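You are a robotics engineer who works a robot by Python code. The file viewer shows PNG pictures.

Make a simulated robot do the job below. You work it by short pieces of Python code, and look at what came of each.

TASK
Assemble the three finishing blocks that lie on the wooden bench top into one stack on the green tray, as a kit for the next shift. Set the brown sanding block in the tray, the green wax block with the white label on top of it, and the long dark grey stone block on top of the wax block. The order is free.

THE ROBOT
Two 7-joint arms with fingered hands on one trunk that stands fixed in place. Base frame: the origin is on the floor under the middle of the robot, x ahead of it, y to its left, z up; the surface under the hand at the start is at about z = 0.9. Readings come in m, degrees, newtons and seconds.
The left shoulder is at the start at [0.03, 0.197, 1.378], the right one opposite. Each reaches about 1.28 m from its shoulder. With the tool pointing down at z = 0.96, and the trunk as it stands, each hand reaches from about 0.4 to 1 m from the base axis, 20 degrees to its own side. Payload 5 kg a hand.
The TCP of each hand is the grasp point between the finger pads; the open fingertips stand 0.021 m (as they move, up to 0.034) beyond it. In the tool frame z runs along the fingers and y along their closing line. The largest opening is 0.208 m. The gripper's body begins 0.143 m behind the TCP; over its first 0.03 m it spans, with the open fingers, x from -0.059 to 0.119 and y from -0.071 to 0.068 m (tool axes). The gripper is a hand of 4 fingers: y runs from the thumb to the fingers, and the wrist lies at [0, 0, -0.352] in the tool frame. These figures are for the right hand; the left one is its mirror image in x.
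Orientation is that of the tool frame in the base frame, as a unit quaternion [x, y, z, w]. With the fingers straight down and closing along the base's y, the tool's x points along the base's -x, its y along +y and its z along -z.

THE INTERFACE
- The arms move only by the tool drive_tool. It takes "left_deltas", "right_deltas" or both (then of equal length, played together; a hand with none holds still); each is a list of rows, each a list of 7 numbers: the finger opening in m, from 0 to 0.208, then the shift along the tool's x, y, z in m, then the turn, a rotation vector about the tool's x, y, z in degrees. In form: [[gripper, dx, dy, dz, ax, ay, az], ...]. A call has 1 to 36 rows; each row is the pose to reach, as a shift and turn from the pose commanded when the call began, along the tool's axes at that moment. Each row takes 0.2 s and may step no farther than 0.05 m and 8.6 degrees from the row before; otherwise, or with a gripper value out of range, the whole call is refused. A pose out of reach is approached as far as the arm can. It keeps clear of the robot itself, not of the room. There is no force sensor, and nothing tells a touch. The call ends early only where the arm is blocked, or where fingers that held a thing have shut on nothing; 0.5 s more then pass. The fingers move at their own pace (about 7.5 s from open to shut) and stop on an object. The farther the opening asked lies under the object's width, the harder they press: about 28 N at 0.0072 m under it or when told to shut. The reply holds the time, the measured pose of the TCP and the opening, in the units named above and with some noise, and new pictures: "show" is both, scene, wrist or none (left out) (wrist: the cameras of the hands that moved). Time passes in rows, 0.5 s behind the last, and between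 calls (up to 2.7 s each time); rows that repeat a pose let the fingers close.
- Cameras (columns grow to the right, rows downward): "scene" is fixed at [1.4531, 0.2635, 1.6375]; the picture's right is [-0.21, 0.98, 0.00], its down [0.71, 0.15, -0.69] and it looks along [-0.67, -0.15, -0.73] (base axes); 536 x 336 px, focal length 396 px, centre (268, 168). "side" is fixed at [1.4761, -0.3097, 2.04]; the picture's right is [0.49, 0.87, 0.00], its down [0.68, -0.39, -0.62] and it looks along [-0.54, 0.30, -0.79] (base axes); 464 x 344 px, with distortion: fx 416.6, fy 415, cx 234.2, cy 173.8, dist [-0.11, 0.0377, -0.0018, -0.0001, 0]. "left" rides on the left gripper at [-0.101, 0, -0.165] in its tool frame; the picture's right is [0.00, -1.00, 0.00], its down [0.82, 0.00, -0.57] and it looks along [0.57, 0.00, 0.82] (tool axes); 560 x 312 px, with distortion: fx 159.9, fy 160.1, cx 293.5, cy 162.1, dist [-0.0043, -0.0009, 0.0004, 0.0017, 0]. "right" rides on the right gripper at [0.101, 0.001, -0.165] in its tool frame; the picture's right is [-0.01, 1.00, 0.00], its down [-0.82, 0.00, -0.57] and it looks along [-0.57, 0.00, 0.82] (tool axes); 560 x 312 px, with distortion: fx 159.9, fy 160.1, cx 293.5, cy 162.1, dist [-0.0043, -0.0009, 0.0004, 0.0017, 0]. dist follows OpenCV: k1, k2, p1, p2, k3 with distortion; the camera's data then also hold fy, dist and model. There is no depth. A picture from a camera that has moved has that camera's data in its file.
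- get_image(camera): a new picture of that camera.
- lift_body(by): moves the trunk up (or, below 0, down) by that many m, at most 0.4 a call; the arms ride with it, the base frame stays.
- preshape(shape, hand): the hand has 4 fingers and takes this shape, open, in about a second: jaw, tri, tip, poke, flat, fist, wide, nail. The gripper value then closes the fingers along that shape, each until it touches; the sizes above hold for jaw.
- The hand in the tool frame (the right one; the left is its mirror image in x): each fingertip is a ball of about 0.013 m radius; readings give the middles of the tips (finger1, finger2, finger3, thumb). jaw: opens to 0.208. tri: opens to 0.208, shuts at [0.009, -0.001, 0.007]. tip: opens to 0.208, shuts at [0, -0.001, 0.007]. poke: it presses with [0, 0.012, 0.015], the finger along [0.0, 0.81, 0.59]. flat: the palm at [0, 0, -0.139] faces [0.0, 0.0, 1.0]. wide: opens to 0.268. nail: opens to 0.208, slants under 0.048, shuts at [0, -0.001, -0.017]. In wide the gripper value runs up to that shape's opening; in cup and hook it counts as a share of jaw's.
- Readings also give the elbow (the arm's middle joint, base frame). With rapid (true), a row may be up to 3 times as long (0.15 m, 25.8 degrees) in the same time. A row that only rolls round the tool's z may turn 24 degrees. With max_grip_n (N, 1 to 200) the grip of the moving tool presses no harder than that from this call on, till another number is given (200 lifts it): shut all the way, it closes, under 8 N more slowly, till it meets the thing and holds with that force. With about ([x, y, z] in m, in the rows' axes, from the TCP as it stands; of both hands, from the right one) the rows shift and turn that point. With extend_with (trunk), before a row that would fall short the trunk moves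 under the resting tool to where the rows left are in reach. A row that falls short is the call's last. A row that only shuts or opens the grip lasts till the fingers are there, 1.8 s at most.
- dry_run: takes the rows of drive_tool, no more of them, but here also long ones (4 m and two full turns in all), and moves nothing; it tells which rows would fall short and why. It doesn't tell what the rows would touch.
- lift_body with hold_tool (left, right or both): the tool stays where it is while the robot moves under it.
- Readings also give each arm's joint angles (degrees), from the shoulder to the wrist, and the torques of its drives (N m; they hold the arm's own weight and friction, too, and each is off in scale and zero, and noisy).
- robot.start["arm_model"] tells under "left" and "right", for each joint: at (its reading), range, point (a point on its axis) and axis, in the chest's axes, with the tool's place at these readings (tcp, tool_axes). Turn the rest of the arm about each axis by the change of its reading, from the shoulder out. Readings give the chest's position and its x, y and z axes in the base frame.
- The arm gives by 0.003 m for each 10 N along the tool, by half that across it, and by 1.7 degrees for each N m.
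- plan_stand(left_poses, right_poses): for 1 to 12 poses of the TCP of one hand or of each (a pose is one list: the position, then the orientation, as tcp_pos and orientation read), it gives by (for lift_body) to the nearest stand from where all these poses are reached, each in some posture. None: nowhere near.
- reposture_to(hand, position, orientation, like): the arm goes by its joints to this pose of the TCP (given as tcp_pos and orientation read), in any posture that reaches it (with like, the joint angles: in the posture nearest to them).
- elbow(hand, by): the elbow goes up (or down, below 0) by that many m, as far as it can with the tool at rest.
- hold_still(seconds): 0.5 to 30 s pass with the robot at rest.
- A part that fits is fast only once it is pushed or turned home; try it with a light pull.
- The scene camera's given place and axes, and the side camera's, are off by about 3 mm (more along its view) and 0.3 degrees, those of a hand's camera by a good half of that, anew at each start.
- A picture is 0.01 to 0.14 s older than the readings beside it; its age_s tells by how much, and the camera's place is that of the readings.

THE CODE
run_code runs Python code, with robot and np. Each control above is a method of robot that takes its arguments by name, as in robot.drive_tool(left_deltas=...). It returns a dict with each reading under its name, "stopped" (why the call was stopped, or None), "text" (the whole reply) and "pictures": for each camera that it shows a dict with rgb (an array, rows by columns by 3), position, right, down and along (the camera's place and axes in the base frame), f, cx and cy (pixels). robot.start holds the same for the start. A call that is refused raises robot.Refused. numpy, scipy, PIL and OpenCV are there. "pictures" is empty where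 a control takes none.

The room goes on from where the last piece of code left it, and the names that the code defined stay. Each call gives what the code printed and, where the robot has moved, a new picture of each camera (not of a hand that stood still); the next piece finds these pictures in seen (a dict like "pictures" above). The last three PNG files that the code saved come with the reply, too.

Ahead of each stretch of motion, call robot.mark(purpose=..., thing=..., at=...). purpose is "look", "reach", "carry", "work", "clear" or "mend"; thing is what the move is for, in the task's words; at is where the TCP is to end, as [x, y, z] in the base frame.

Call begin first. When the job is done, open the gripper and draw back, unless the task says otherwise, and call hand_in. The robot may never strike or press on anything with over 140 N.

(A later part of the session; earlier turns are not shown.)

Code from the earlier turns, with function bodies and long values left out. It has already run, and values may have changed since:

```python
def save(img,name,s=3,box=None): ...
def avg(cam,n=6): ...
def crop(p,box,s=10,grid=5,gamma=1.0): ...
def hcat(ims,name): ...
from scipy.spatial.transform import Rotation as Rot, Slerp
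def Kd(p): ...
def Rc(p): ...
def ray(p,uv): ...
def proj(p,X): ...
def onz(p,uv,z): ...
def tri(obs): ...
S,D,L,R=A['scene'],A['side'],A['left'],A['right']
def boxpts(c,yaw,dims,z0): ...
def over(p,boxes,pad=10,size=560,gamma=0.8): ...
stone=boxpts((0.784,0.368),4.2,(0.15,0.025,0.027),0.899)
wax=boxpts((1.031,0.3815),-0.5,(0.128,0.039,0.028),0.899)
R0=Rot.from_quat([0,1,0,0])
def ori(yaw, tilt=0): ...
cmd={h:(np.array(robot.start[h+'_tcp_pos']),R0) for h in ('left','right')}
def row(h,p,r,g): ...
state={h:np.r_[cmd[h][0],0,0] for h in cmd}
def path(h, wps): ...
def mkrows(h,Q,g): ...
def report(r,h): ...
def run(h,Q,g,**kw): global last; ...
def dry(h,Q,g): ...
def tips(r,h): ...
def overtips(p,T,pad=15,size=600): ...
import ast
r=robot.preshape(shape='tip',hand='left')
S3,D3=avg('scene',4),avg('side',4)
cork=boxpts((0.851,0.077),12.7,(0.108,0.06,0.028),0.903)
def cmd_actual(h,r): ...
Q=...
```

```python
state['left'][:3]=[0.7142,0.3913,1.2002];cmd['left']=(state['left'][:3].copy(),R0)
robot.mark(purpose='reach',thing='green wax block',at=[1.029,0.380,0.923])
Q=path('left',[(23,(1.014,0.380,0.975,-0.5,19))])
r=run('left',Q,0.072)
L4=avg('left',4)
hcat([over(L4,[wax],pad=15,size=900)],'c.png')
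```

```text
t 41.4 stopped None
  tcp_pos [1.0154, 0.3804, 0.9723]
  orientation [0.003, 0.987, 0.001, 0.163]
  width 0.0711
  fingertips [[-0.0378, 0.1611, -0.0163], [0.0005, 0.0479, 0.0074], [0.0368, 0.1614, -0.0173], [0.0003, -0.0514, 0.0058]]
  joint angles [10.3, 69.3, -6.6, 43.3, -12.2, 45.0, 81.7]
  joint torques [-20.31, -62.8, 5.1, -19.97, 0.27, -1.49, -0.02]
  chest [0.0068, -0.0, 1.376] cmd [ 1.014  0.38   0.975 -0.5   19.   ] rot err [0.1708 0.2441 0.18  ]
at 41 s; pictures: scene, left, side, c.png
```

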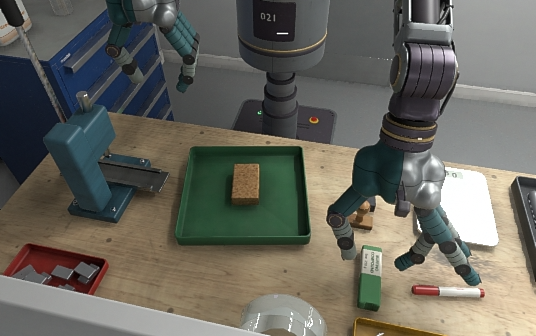

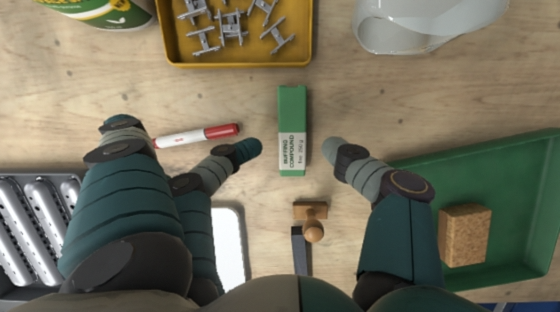

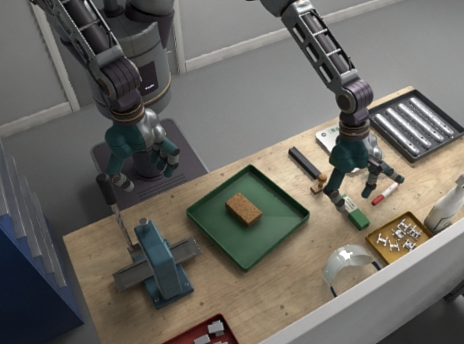

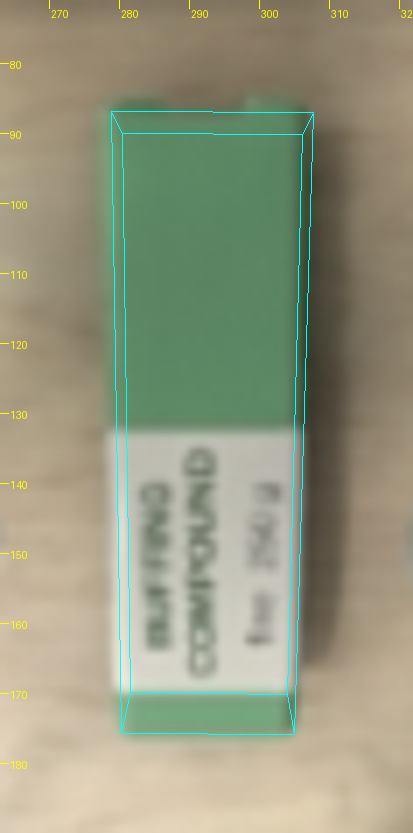

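```python
print(cmd_actual('left',r))
for s_,d_,l_ in [((363,249),(338.5,200),(305.3,170)),((382,252),(347.5,195.7),(278.7,170)),((361.5,273),(349.7,213),(306.3,132.3)),((381,276.8),(358.5,208),(278,132.3))]:
    print(tri([(S,s_),(D,d_),(L4,l_)]))
S4,D4=avg('scene',3),avg('side',3)
T=tips(r,'left')
hcat([overtips(L4,T[[1,3]],25,1100)],'a.png')
hcat([overtips(S4,T,15,900),overtips(D4,T,15,800)],'b.png')
hcat([over(L4,[cork],pad=15,size=700),over(L4,[stone],pad=15,size=700)],'c.png')
```

```text
[1.0134 0.3797 0.9754]
(array([0.9773, 0.3627, 0.9275]), [[0.3, -0.8], [0.0, 0.5], [-0.1, -0.2]])
(array([0.9754, 0.403 , 0.9234]), [[0.8, 0.0], [-0.0, 0.1], [0.8, 0.1]])
(array([1.0351, 0.3623, 0.9287]), [[0.3, -0.4], [-0.0, 0.2], [-0.1, -0.3]])
(array([1.0338, 0.4018, 0.9258]), [[0.9, -0.2], [0.2, 0.3], [1.1, 0.5]])
at 41 s; pictures: scene, side, a.png, b.png, c.png
```

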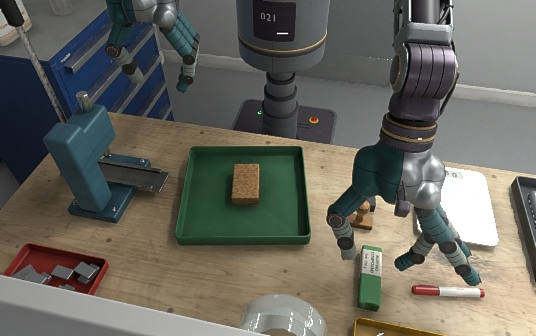

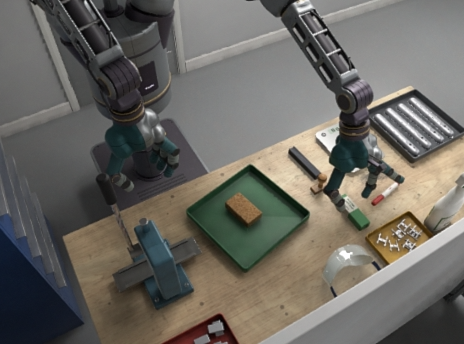

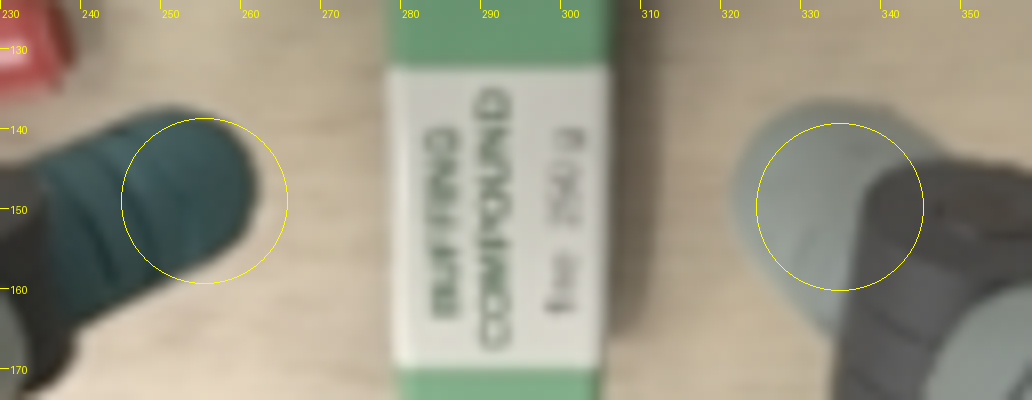

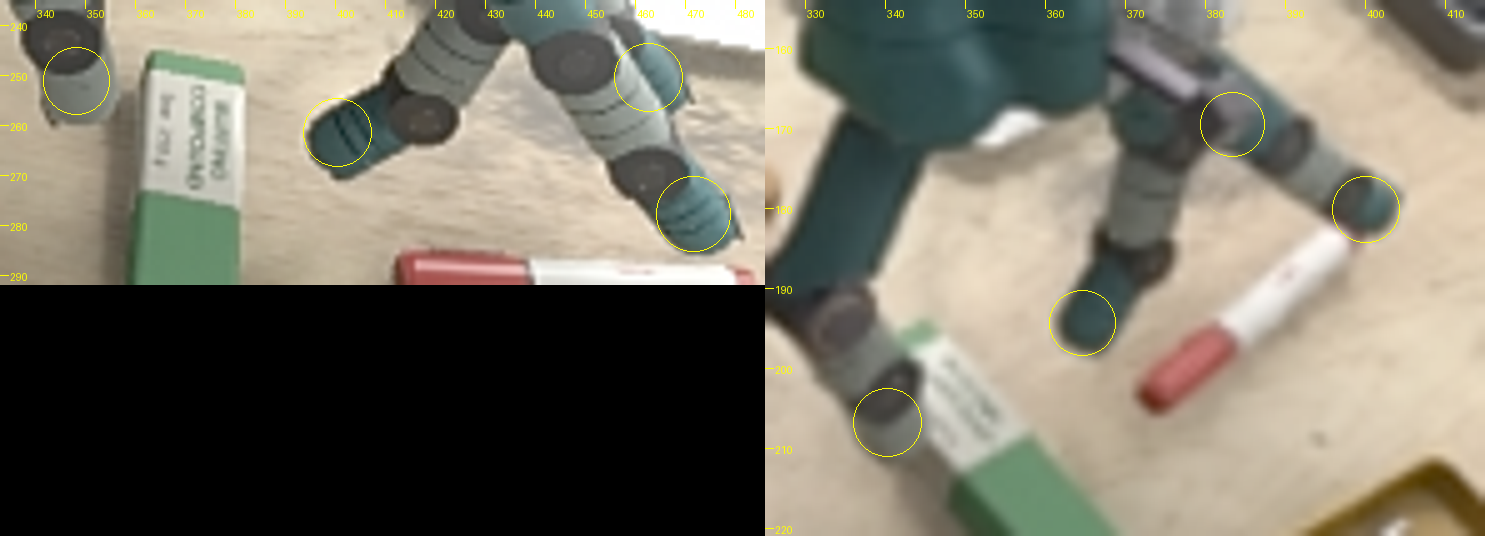

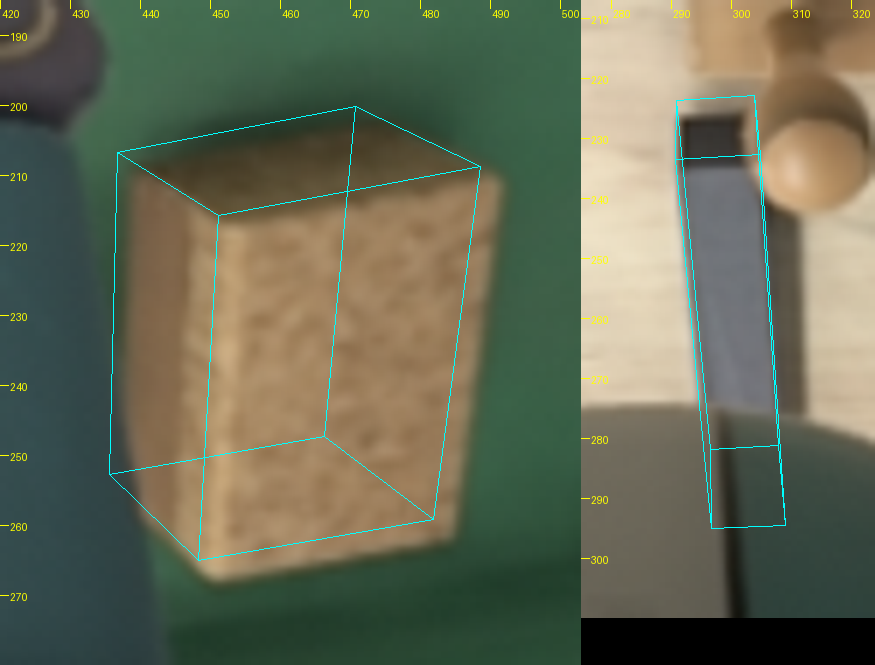

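```python
Q=path('left',[(7,(1.028,0.380,0.925,-0.5,19))])
r=run('left',Q,0.06,show='wrist')
p=r['pictures']['left'];save(p['rgb'],'a.png',2)
def greenbox(p):
    a=p['rgb'].astype(float)[40:200,255:330];m=(a[...,1]>a[...,0]*1.2)&(a[...,1]>a[...,2]*1.2)&(a[...,1]>90)
    v,u=np.nonzero(m);return np.percentile(u,[1,99])+255,np.percentile(v,[0.5,99.5])+40
gb=greenbox(p);print(gb,proj(p,wax[4:]))
if abs(r['left_tcp_pos'][2]-0.923)<0.003 and not r['stopped'] and abs(gb[0].mean()-292)<4 and abs(gb[1].mean()-proj(p,wax[4:])[:,1].mean())<5:
    r=run('left',Q[-1:],0.025,max_grip_n=22)
```

```text
t 43.1 stopped None
  tcp_pos [1.0305, 0.3803, 0.9247]
  orientation [0.004, 0.987, -0.002, 0.163]
  width 0.0596
  fingertips [[-0.0371, 0.1617, -0.0183], [0.0001, 0.0415, 0.0079], [0.0368, 0.1616, -0.0182], [0.0004, -0.045, 0.0051]]
  joint angles [11.8, 77.1, -6.1, 32.8, -11.4, 47.5, 80.2]
  joint torques [-20.01, -62.28, 4.43, -18.74, 0.43, -1.6, 0.05]
  chest [0.0063, -0.0, 1.376] cmd [ 1.028  0.38   0.925 -0.5   19.   ] rot err [-0.1493  0.2455  0.0103]
(array([273., 306.]), array([ 92., 199.])) [[306.7661 199.3697]
 [310.0852  93.4081]
 [274.137   93.2604]
 [276.8832 199.2391]]
t 44.5 stopped None
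  tcp_pos [1.0309, 0.3796, 0.9233]
  orientation [0.002, 0.986, -0.003, 0.165]
  width 0.0393
  fingertips [[-0.0368, 0.1415, -0.001], [-0.0006, 0.029, 0.0067], [0.0374, 0.141, -0.001], [0.0003, -0.0331, 0.004]]
  joint angles [11.9, 77.0, -6.0, 33.1, -11.3, 47.2, 80.3]
  joint torques [-17.97, -62.83, 2.89, -18.77, -0.31, -1.27, 0.01]
  chest [0.0066, -0.0002, 1.376] cmd [ 1.028  0.38   0.925 -0.5   19.   ] rot err [-0.3013  0.0013  0.2171]
at 44 s; pictures: scene, left, side, a.png
```

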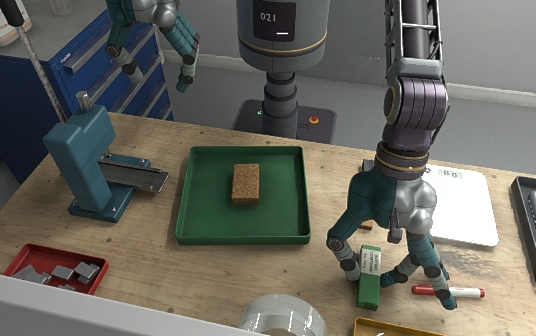

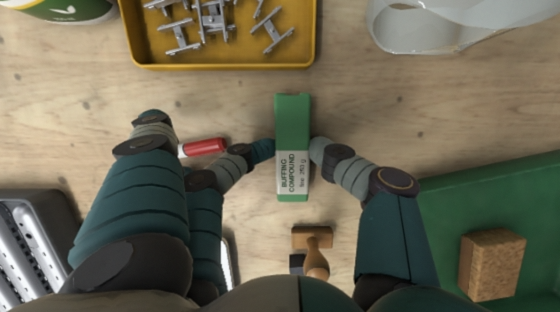

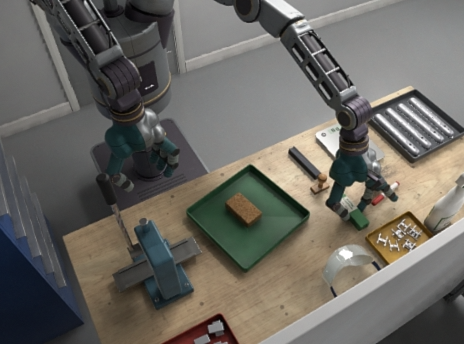

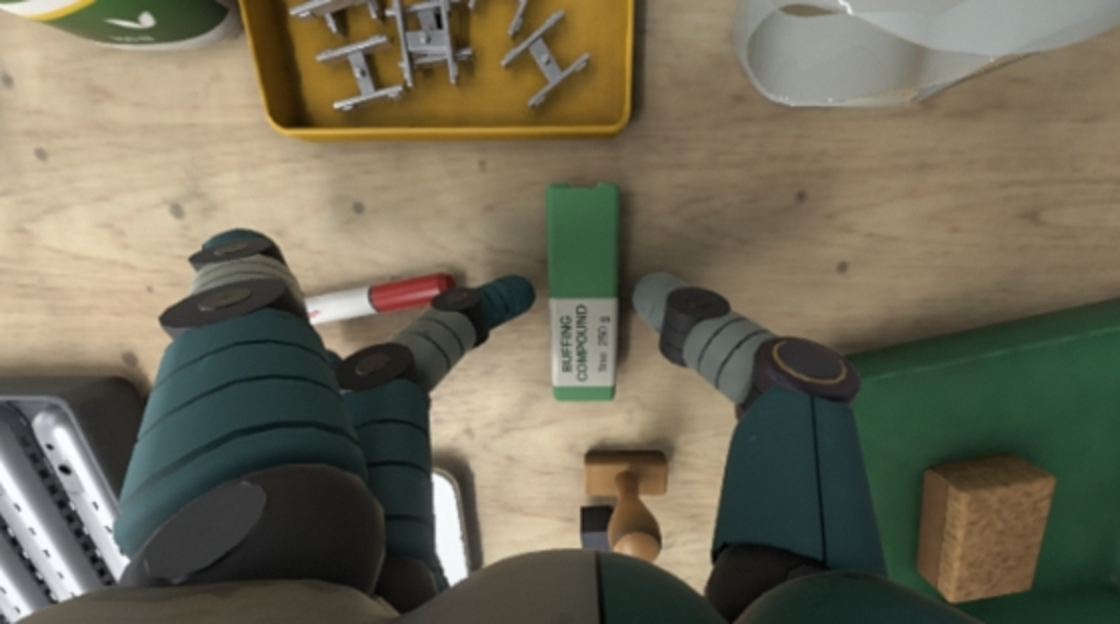

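```python
Lg=avg('left',3);rg=r
Q=path('left',[(5,(1.018,0.375,0.995,0,19)),(13,(0.925,0.21,1.035,6,19)),(19,(0.853,0.086,1.005,12,19)),(23,(0.849,0.0765,0.973,12.7,19))])
dry('left',Q,0.025)
robot.mark(purpose='carry',thing='green wax block',at=[0.85,0.077,0.956])
r=run('left',Q,0.025)
L5,S5,D5=avg('left',3),avg('scene',3),avg('side',3)
hcat([crop(Lg,(245,80,340,215),7),crop(L5,(245,80,340,215),7)],'a.png')
def pose(r,h): return np.array(r[h+'_tcp_pos']),Rot.from_quat(r[h+'_orientation'])
def carried(b,r0,r1,h='left'):
    p0,q0=pose(r0,h);p1,q1=pose(r1,h);return (q1*q0.inv()).apply(b-p0)+p1
wax=boxpts((1.031,0.3812),-0.5,(0.13,0.039,0.028),0.8995)
cork=boxpts((0.851,0.078),12.7,(0.108,0.06,0.029),0.9035)
w5=carried(wax,rg,r)
hcat([over(S5,[w5,cork],pad=25,size=800),over(D5,[w5,cork],pad=25,size=800)],'b.png')
```

```text
every row is in reach
left fingertips at the last pose, as now bent (base frame): [[0.851, 0.221, 0.986], [0.844, 0.105, 0.967], [0.783, 0.206, 0.962], [0.857, 0.044, 0.97]]
t 49.6 stopped None
  tcp_pos [0.8498, 0.0758, 0.9726]
  orientation [-0.108, 0.98, 0.02, 0.164]
  width 0.0387
  fingertips [[-0.0374, 0.1239, 0.0054], [-0.0006, 0.029, 0.0067], [0.0374, 0.1242, 0.0057], [0.0003, -0.0331, 0.004]]
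  joint angles [-26.5, 60.5, -25.9, 88.3, -14.7, 21.5, 128.0]
  joint torques [-17.62, -52.23, -0.65, -15.99, -0.25, -1.36, -0.03]
  chest [0.0078, -0.0011, 1.3762] cmd [ 0.849   0.0765  0.973  12.7    19.    ] rot err [ 0.2166  0.0236 -0.0861]
at 50 s; pictures: scene, left, side, a.png, b.png
```

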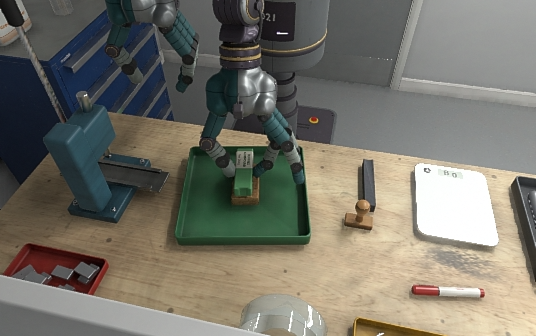

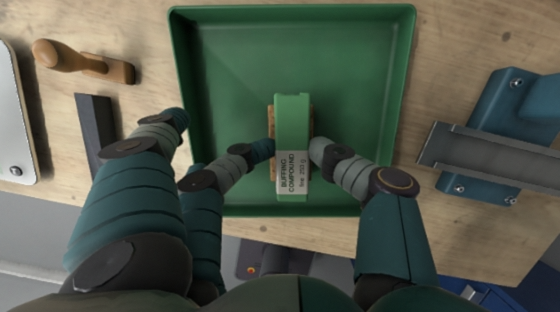

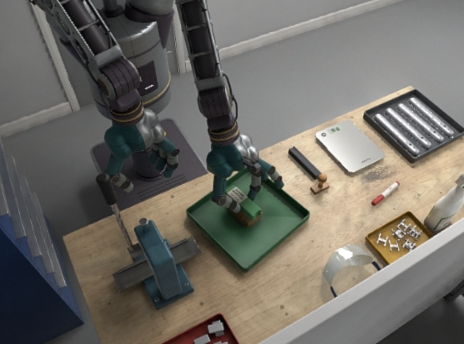

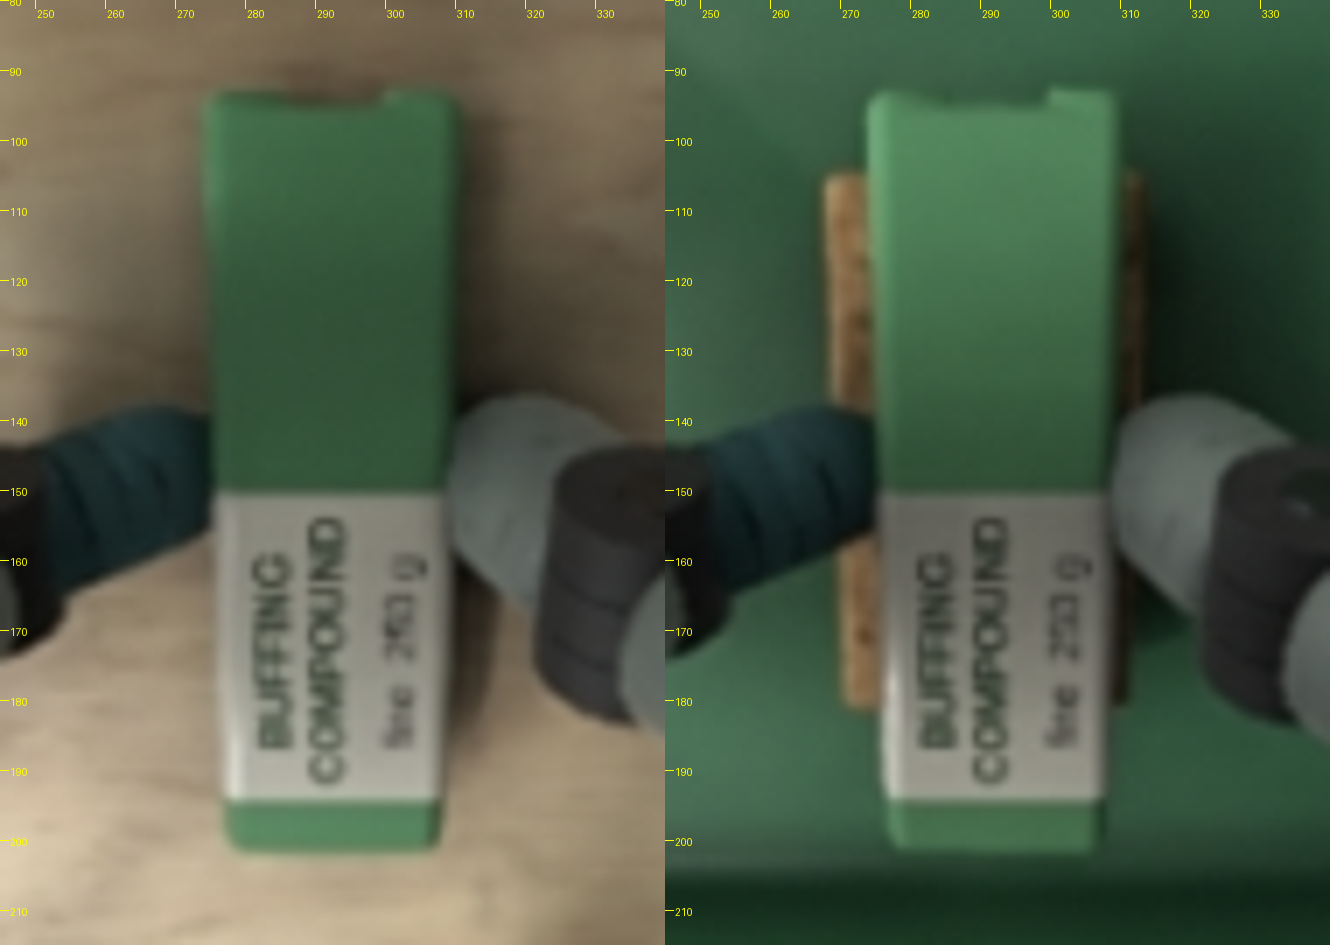

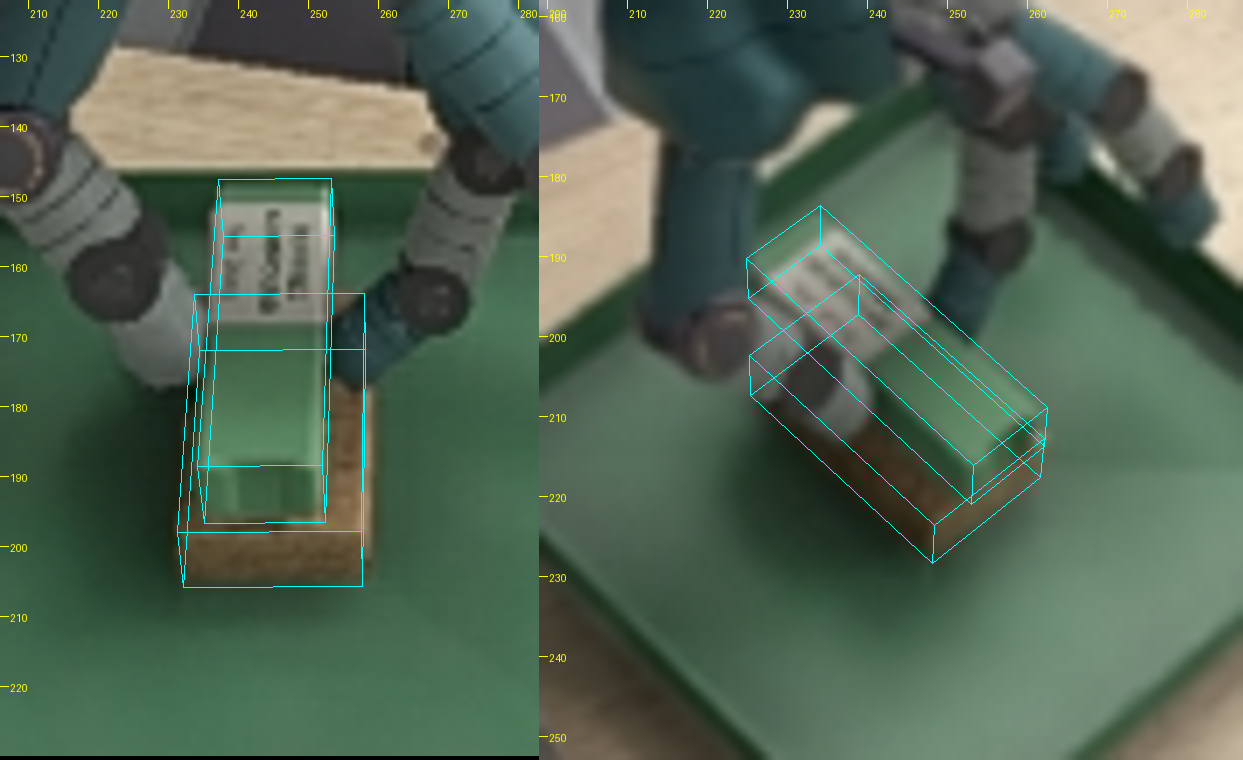

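```python
cc=np.array([onz(L5,uv,0.930) for uv in [(267.7,104.7),(313.3,104.3),(311,181),(270.3,181.3)]]);print(cc.mean(0),np.linalg.norm(cc-np.roll(cc,1,0),axis=1))
ww=np.array([onz(L5,uv,0.976) for uv in [(273.8,93.5),(309.8,93.5),(307,201.7),(276.7,201.7)]]);print(ww.mean(0),np.linalg.norm(ww-np.roll(ww,1,0),axis=1))
d=(cc.mean(0)-ww.mean(0))[:2];print(d)
d=np.clip(d,-0.004,0.004)
Q=path('left',[(5,(0.849+d[0],0.0765+d[1],0.955,12.7,19))])
r=run('left',Q,0.025)
```

```text
[0.8513 0.0794 0.93  ] [0.1126 0.0623 0.1125 0.0634]
[0.8511 0.077  0.976 ] [0.13   0.0387 0.1299 0.0393]
[0.0002 0.0024]
t 50.9 stopped None
  tcp_pos [0.8499, 0.0776, 0.9576]
  orientation [-0.109, 0.98, 0.02, 0.165]
  width 0.0388
  fingertips [[-0.0374, 0.1239, 0.0054], [-0.0006, 0.029, 0.0067], [0.0374, 0.1242, 0.0057], [0.0003, -0.0331, 0.004]]
  joint angles [-26.1, 61.8, -26.1, 87.9, -14.4, 20.5, 128.0]
  joint torques [-14.04, -46.54, -1.76, -12.62, -0.04, -0.89, 0.07]
  chest [0.0065, -0.0017, 1.3778] cmd [ 0.8492  0.0789  0.955  12.7    19.    ] rot err [ 0.2102 -0.0908  0.0242]
at 51 s; pictures: scene, left, side
```

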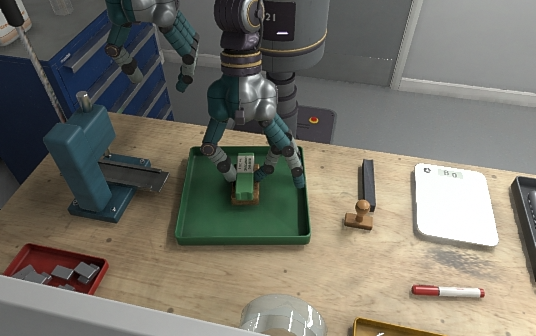

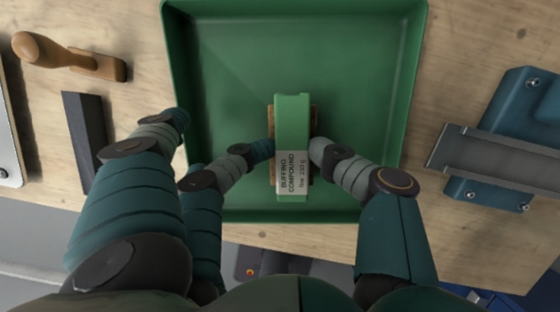

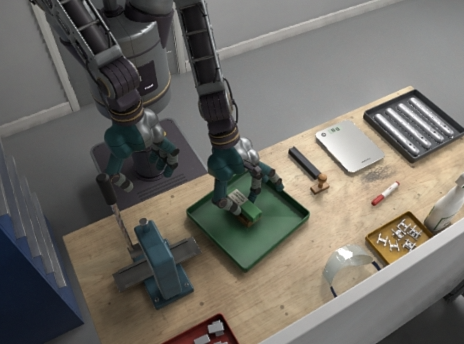

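```python
robot.mark(purpose='clear',thing='green wax block',at=[0.835,0.085,1.03])
s=state['left'].copy()
Q=path('left',[(4,(s[0]-0.008,s[1]-0.001,1.0,12.7,18)),(7,(0.835,0.085,1.03,12.3,16))])
Q=np.vstack([s,Q])
r=run('left',Q,0.062)
robot.mark(purpose='reach',thing='long dark grey stone block',at=[0.784,0.367,0.923])
r=robot.preshape(shape='jaw',hand='left');report(r,'left')
S6,D6,L6=avg('scene',3),avg('side',3),avg('left',3)
waxp=boxpts((0.851,0.0785),12.7,(0.13,0.039,0.028),0.934)
hcat([over(S6,[waxp],pad=15),over(D6,[waxp],pad=15),over(L6,[waxp],pad=15)],'a.png')
hcat([over(S6,[stone],pad=15),over(D6,[stone],pad=15),over(L6,[stone],pad=15)],'b.png')
```

```text
t 55.2 stopped None
  tcp_pos [0.8336, 0.083, 1.0303]
  orientation [-0.105, 0.985, 0.015, 0.137]
  width 0.0602
  fingertips [[-0.0373, 0.1612, -0.0167], [-0.0001, 0.0444, 0.0089], [0.0373, 0.1641, -0.0196], [-0.0005, -0.0464, 0.0059]]
  joint angles [-25.4, 53.8, -23.0, 89.4, -15.5, 28.8, 125.4]
  joint torques [-17.16, -48.85, 1.06, -16.24, -0.14, -1.03, 0.15]
  chest [0.0054, -0.0011, 1.3766] cmd [ 0.835  0.085  1.03  12.3   16.   ] rot err [ 0.01    0.1646 -0.1243]
t 56.1 stopped None
  tcp_pos [0.8339, 0.0831, 1.03]
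  orientation [-0.105, 0.985, 0.015, 0.137]
  width 0.1959
  fingertips [[-0.0371, 0.1183, 0.0083], [-0.0001, 0.1117, 0.0091], [0.0371, 0.118, 0.0082], [0.0, -0.1154, 0.0076]]
  joint angles [-25.3, 53.8, -23.0, 89.3, -15.5, 28.8, 125.3]
  joint torques [-17.06, -49.38, 0.64, -16.52, -0.07, -0.91, 0.07]
  chest [0.0056, -0.0011, 1.3766] cmd [ 0.835  0.085  1.03  12.3   16.   ] rot err [ 0.01    0.1646 -0.1243]
at 56 s; pictures: scene, left, side, a.png, b.png
```

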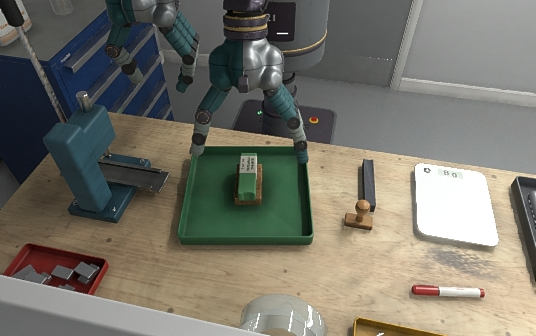

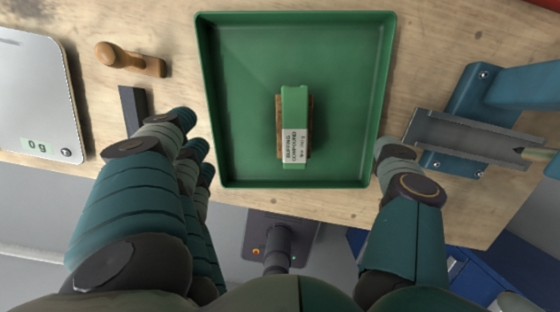

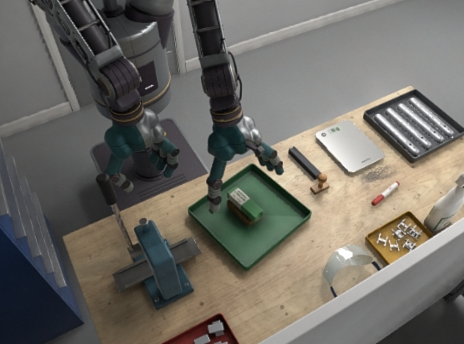

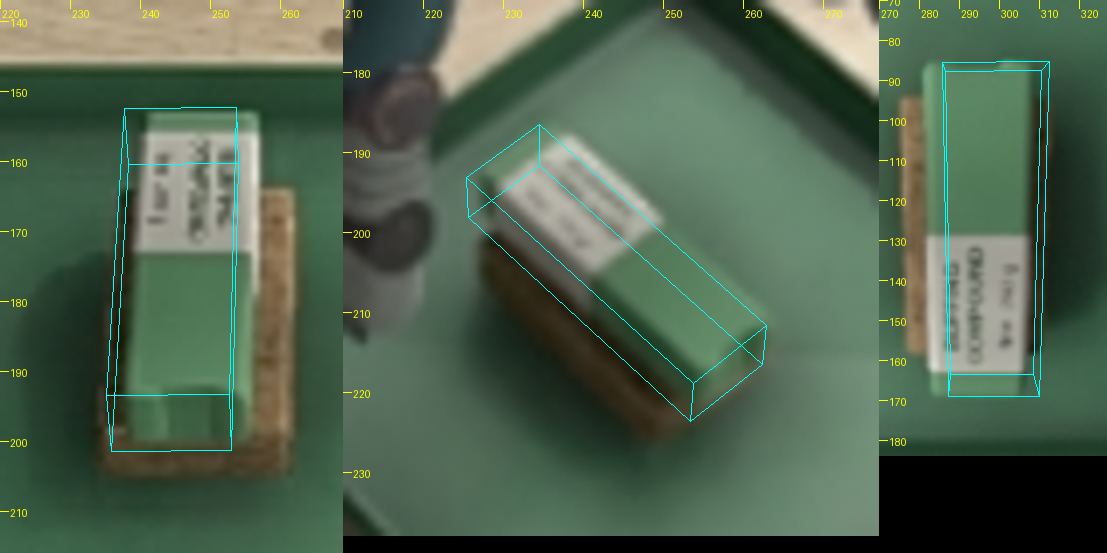

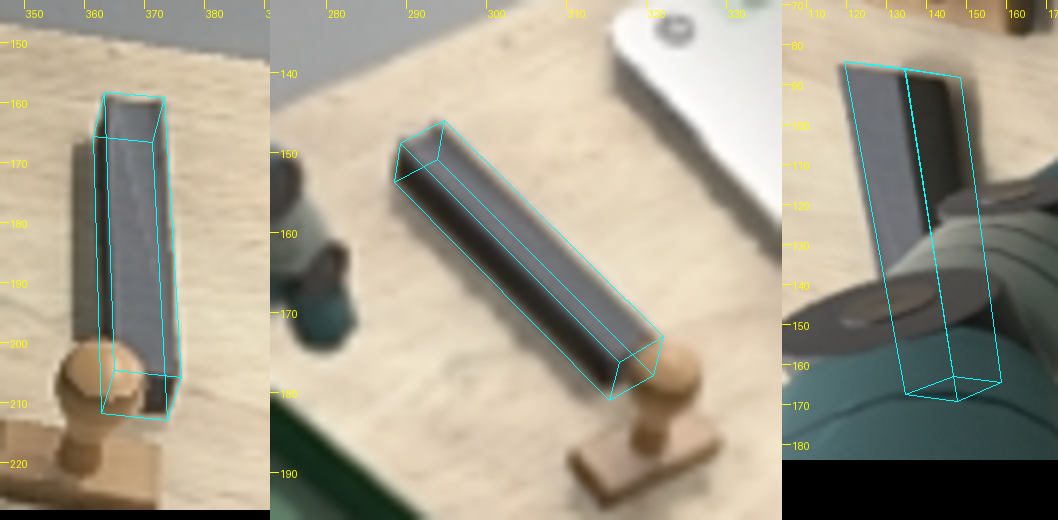

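```python
robot.mark(purpose='reach',thing='long dark grey stone block',at=[0.784,0.367,0.923])
Q=path('left',[(13,(0.797,0.26,1.022,7.5,6.5)),(24,(0.784,0.367,0.972,4.2,0))])
dry('left',Q,0.056)
r=run('left',Q,0.056)
L7=avg('left',3)
hcat([over(L7,[stone],pad=15,size=900)],'a.png')
```

```text
every row is in reach
left fingertips at the last pose, as now bent (base frame): [[0.812, 0.486, 0.964], [0.775, 0.482, 0.963], [0.738, 0.481, 0.964], [0.792, 0.251, 0.965]]
t 62.4 stopped None
  tcp_pos [0.7839, 0.3679, 0.9732]
  orientation [-0.037, 0.999, 0.0, 0.0]
  width 0.0563
  fingertips [[-0.0365, 0.0403, 0.0083], [0.0004, 0.0408, 0.008], [0.0369, 0.0412, 0.0082], [0.0001, -0.043, 0.0056]]
  joint angles [5.4, 52.2, -12.9, 78.4, -13.0, 46.0, 89.9]
  joint torques [-17.64, -52.94, 4.92, -15.37, 0.45, 0.11, 0.16]
  chest [0.0074, -0.0003, 1.3753] cmd [0.784 0.367 0.972 4.2   0.   ] rot err [0.     0.     0.0422]
at 62 s; pictures: scene, left, side, a.png
```

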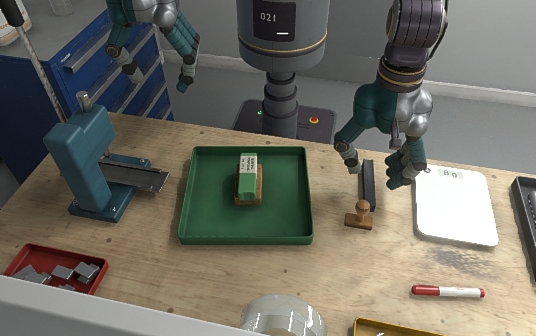

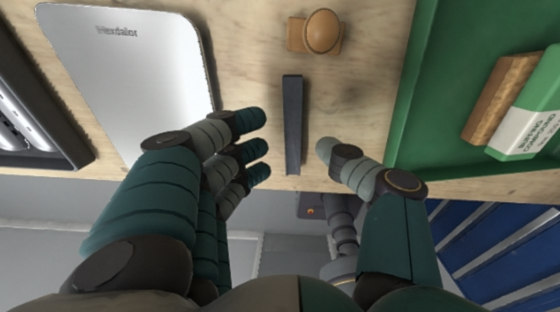

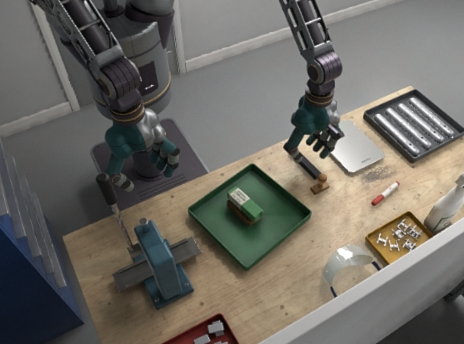

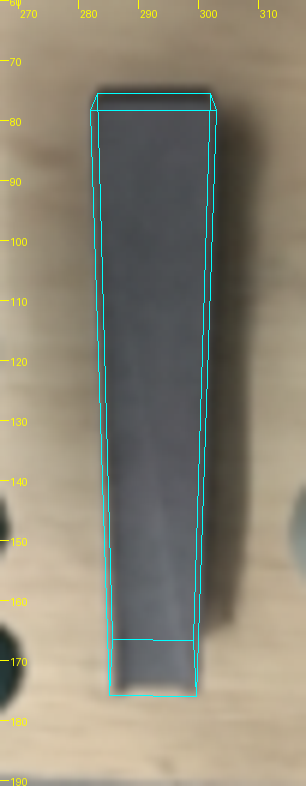

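```python
Q=path('left',[(6,(0.7845,0.3665,0.9222,4.2,0))])
r=run('left',Q,0.044,show='wrist')
p=r['pictures']['left'];save(p['rgb'],'a.png',2)
a=p['rgb'].astype(float).mean(2)
u=np.nonzero(a[92:100,265:320].mean(0)<0.62*np.percentile(a[92:100,265:320],90))[0]+265;print(u)
col=p['rgb'].astype(float)[90:180,288:297].mean(1);ok=np.all(col[:,2]>col[:,0]*0.92);print(ok)
if abs(r['left_tcp_pos'][2]-0.9228)<0.003 and not r['stopped'] and ok:
    r=run('left',Q[-1:],0.012,max_grip_n=18)
```

```text
t 63.9 stopped None
  tcp_pos [0.7834, 0.3666, 0.9234]
  orientation [-0.037, 0.999, 0.001, 0.0]
  width 0.0446
  fingertips [[-0.0369, 0.0344, 0.0076], [-0.0005, 0.035, 0.008], [0.0375, 0.0343, 0.0079], [0.0002, -0.0372, 0.0047]]
  joint angles [7.1, 56.3, -12.1, 77.1, -14.0, 43.0, 90.5]
  joint torques [-17.33, -51.98, 4.87, -14.34, 0.48, 0.17, 0.17]
  chest [0.0054, 0.001, 1.3776] cmd [0.7845 0.3665 0.9222 4.2    0.    ] rot err [0.1146 0.0042 0.0422]
[279 280 281 282 283 284 285 286 287 288 289 290 291 292 293 294 295 296
 297 298 299 300 301 302 303 304 305 306 307 308 309 310 311 312]
True
t 65.3 stopped None
  tcp_pos [0.7852, 0.365, 0.923]
  orientation [-0.036, 0.999, 0.0, 0.0]
  width 0.0243
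  fingertips [[-0.0371, 0.0229, 0.0082], [0.0, 0.0229, 0.0084], [0.0365, 0.0229, 0.0078], [0.0003, -0.0247, 0.0043]]
  joint angles [7.1, 56.4, -12.1, 77.1, -14.0, 43.0, 90.5]
  joint torques [-17.29, -52.74, 4.25, -14.1, 0.23, 0.27, 0.19]
  chest [0.0058, 0.0009, 1.3775] cmd [0.7845 0.3665 0.9222 4.2    0.    ] rot err [ 0.      0.     -0.0724]
at 65 s; pictures: scene, left, side, a.png
```

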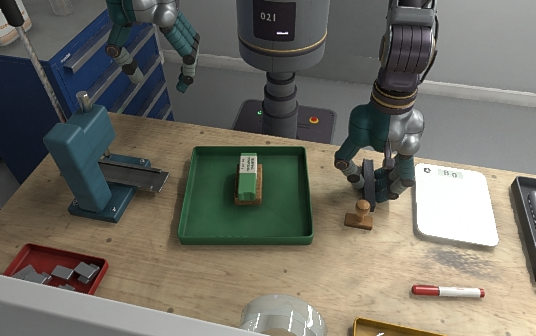

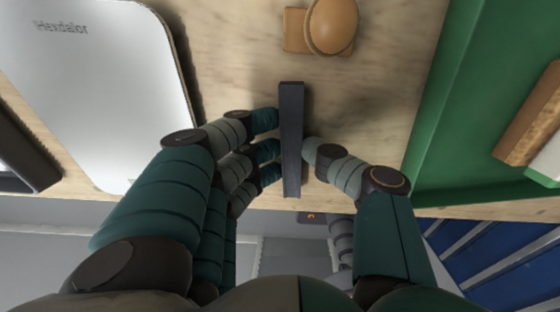

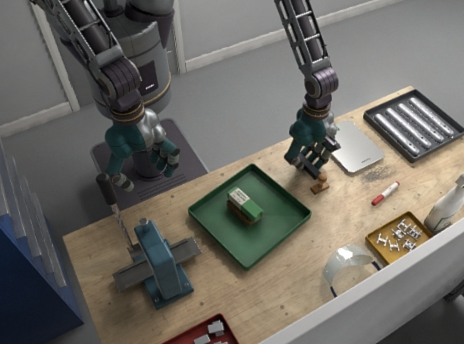

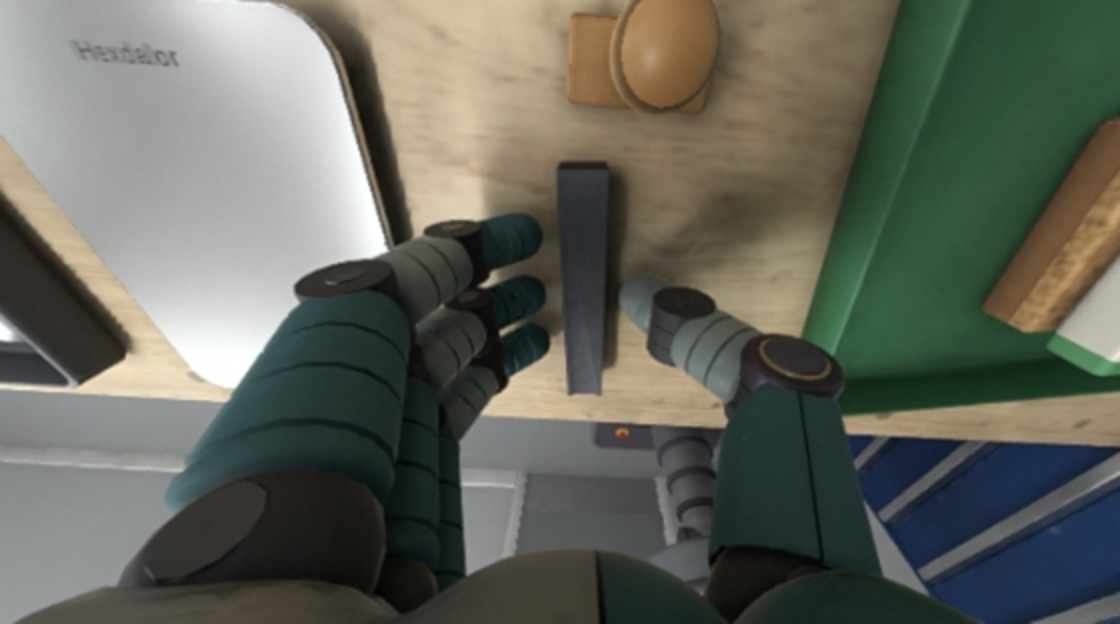

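```python
Lg2=avg('left',3);rg2=r
Q=path('left',[(5,(0.785,0.355,0.995,4.6,0)),(11,(0.815,0.21,1.04,8.5,0)),(17,(0.847,0.094,1.028,12.3,0)),(21,(0.8495,0.086,0.999,12.7,0))])
dry('left',Q,0.012)
robot.mark(purpose='carry',thing='long dark grey stone block',at=[0.8495,0.0855,0.985])
r=run('left',Q,0.012)
L8,S8,D8=avg('left',3),avg('scene',3),avg('side',3)
hcat([crop(Lg2,(245,70,340,210),7,gamma=0.7),crop(L8,(245,70,340,210),7,gamma=0.7)],'a.png')
waxp=boxpts((0.8495,0.0855),12.7,(0.13,0.039,0.028),0.934)
s8=carried(stone,rg2,r)
hcat([over(S8,[s8,waxp],pad=25,size=800),over(D8,[s8,waxp],pad=25,size=800)],'b.png')
```

```text
every row is in reach
left fingertips at the last pose, as now bent (base frame): [[0.88, 0.116, 0.991], [0.844, 0.108, 0.991], [0.808, 0.1, 0.991], [0.855, 0.061, 0.995]]
t 70.5 stopped None
  tcp_pos [0.8486, 0.0853, 0.9986]
  orientation [-0.109, 0.994, -0.003, 0.002]
  width 0.0245
  fingertips [[-0.0371, 0.0229, 0.0082], [0.0, 0.0229, 0.0084], [0.0365, 0.0229, 0.0078], [0.0003, -0.0247, 0.0043]]
  joint angles [-13.9, 63.1, -13.8, 66.1, -9.2, 53.9, 115.3]
  joint torques [-19.21, -58.14, 4.89, -18.24, 0.45, 0.02, 0.12]
  chest [0.0057, -0.0002, 1.3774] cmd [ 0.8495  0.086   0.999  12.7     0.    ] rot err [-0.3163 -0.2658 -0.1841]
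at 71 s; pictures: scene, left, side, a.png, b.png
```

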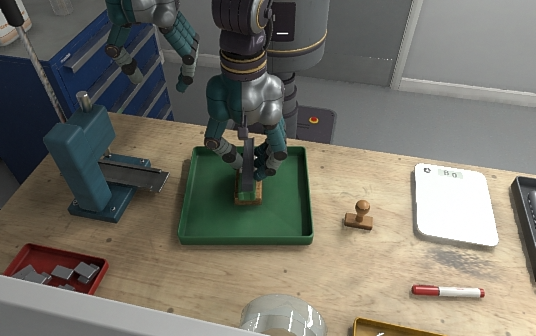

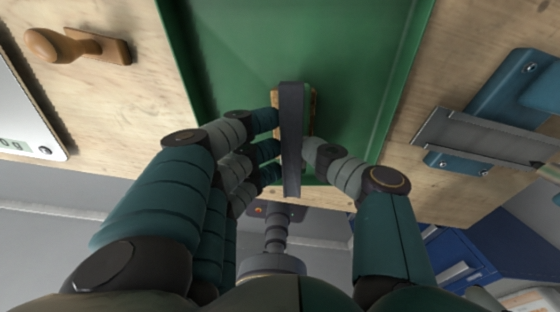

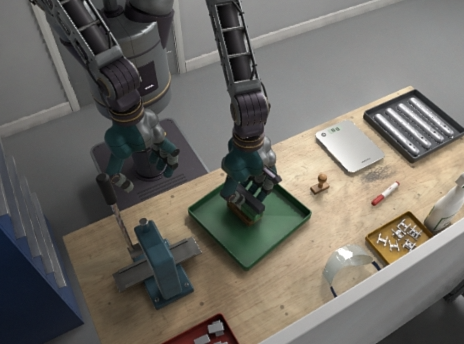

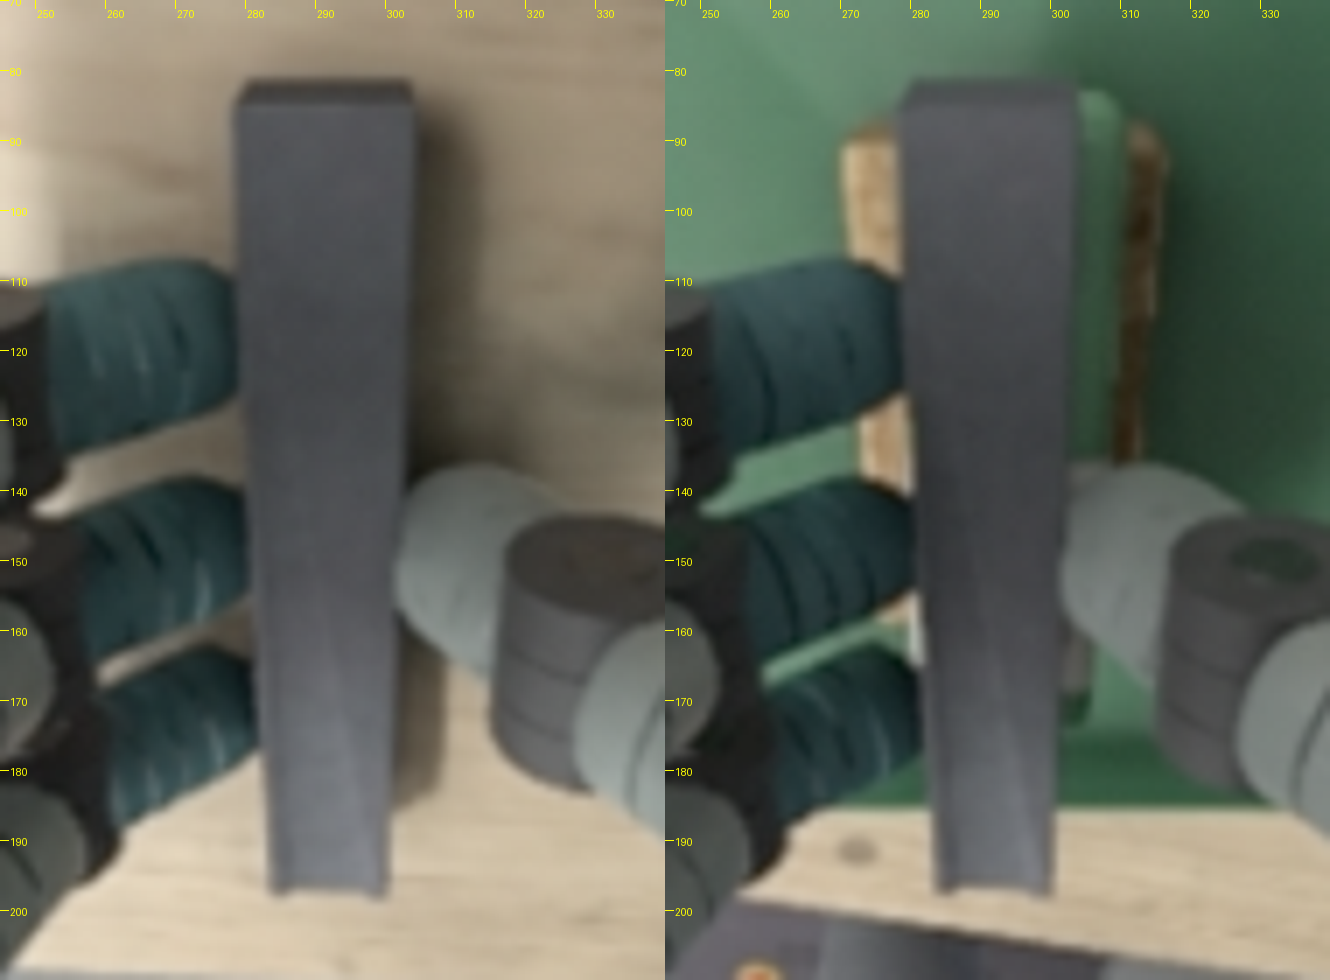

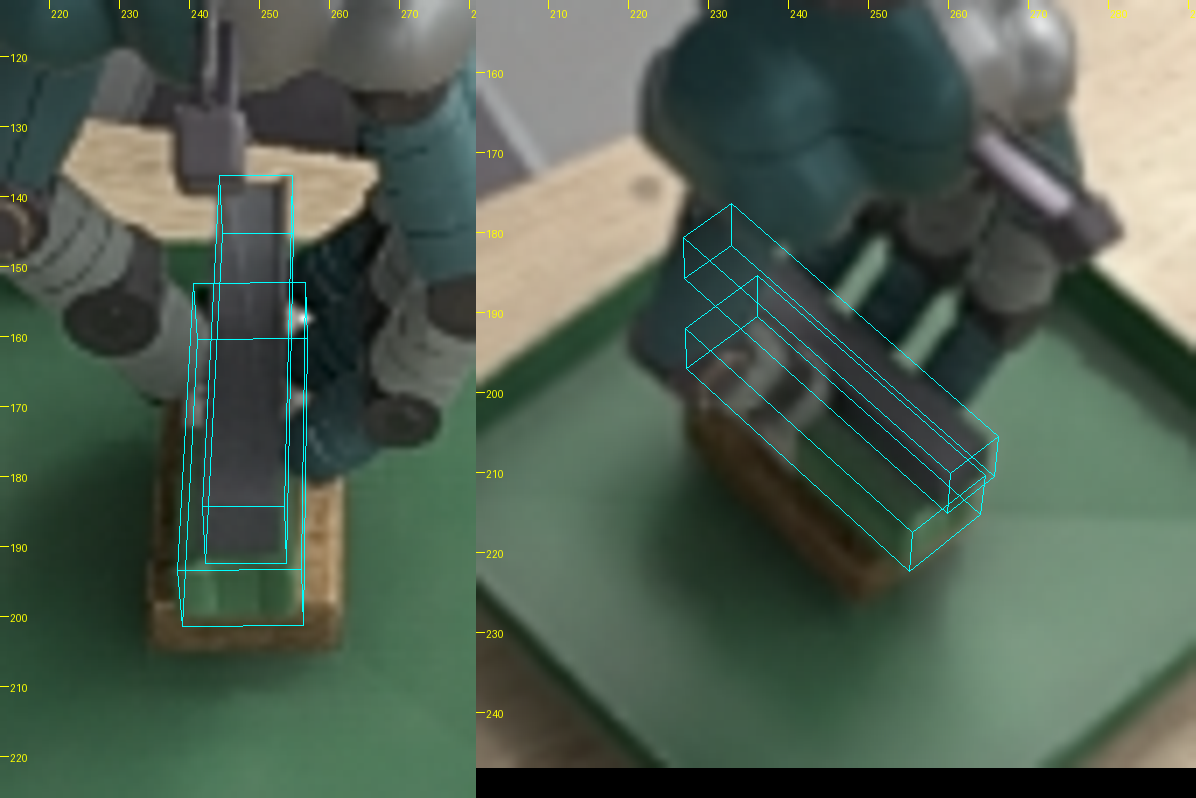

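```python
w=(onz(L8,(293.8,84),0.962)+onz(L8,(292.9,173.5),0.962))/2
s_=(onz(L8,(291.3,85),1.001)+onz(L8,(291.8,198),1.001))/2
print(w,s_,w-s_)
d=np.clip((w-s_)[:2]*0.75,-0.003,0.003)
Q=path('left',[(5,(0.8495+d[0],0.086+d[1],0.9835,12.7,0))])
r=run('left',Q,0.012)
```

```text
[0.8517 0.0867 0.962 ] [0.8464 0.0877 1.001 ] [ 0.0053 -0.001  -0.039 ]
t 71.9 stopped None
  tcp_pos [0.8523, 0.0848, 0.9837]
  orientation [-0.109, 0.994, 0.003, -0.001]
  width 0.0245
  fingertips [[-0.0371, 0.0229, 0.0082], [0.0, 0.0229, 0.0084], [0.0365, 0.0229, 0.0078], [0.0003, -0.0247, 0.0043]]
  joint angles [-13.8, 64.9, -14.1, 64.6, -9.2, 54.0, 115.5]
  joint torques [-18.53, -57.91, 3.72, -17.82, 0.4, -0.1, 0.1]
  chest [0.0054, -0.0001, 1.3775] cmd [ 0.8525  0.0853  0.9835 12.7     0.    ] rot err [ 0.329   0.1519 -0.1841]
at 72 s; pictures: scene, left, side
```

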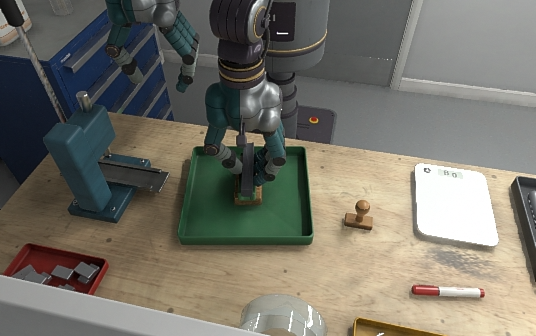

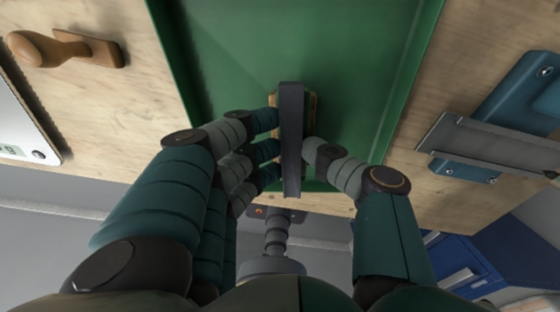

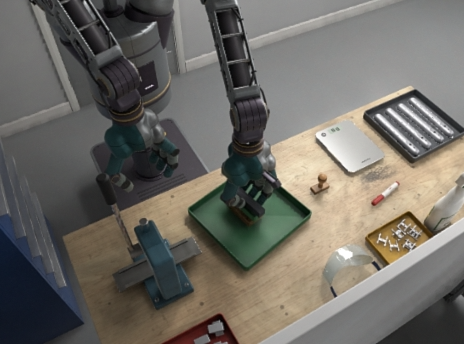

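```python
s=state['left'].copy();s[2]-=0.002
r=run('left',path('left',[(2,s)]),0.012)
```

```text
t 72.6 stopped None
  tcp_pos [0.8526, 0.0849, 0.9833]
  orientation [-0.109, 0.994, 0.003, -0.001]
  width 0.0245
  fingertips [[-0.0371, 0.0229, 0.0082], [0.0001, 0.0229, 0.0067], [0.0365, 0.0229, 0.0078], [0.0003, -0.0247, 0.0043]]
  joint angles [-13.8, 65.0, -14.1, 64.5, -9.2, 54.0, 115.5]
  joint torques [-17.74, -54.13, 2.9, -16.83, 0.21, -0.11, 0.16]
  chest [0.0052, -0.0002, 1.3775] cmd [ 0.8525  0.0853  0.9815 12.7     0.    ] rot err [ 0.329   0.1519 -0.1841]
at 73 s; pictures: scene, side
```

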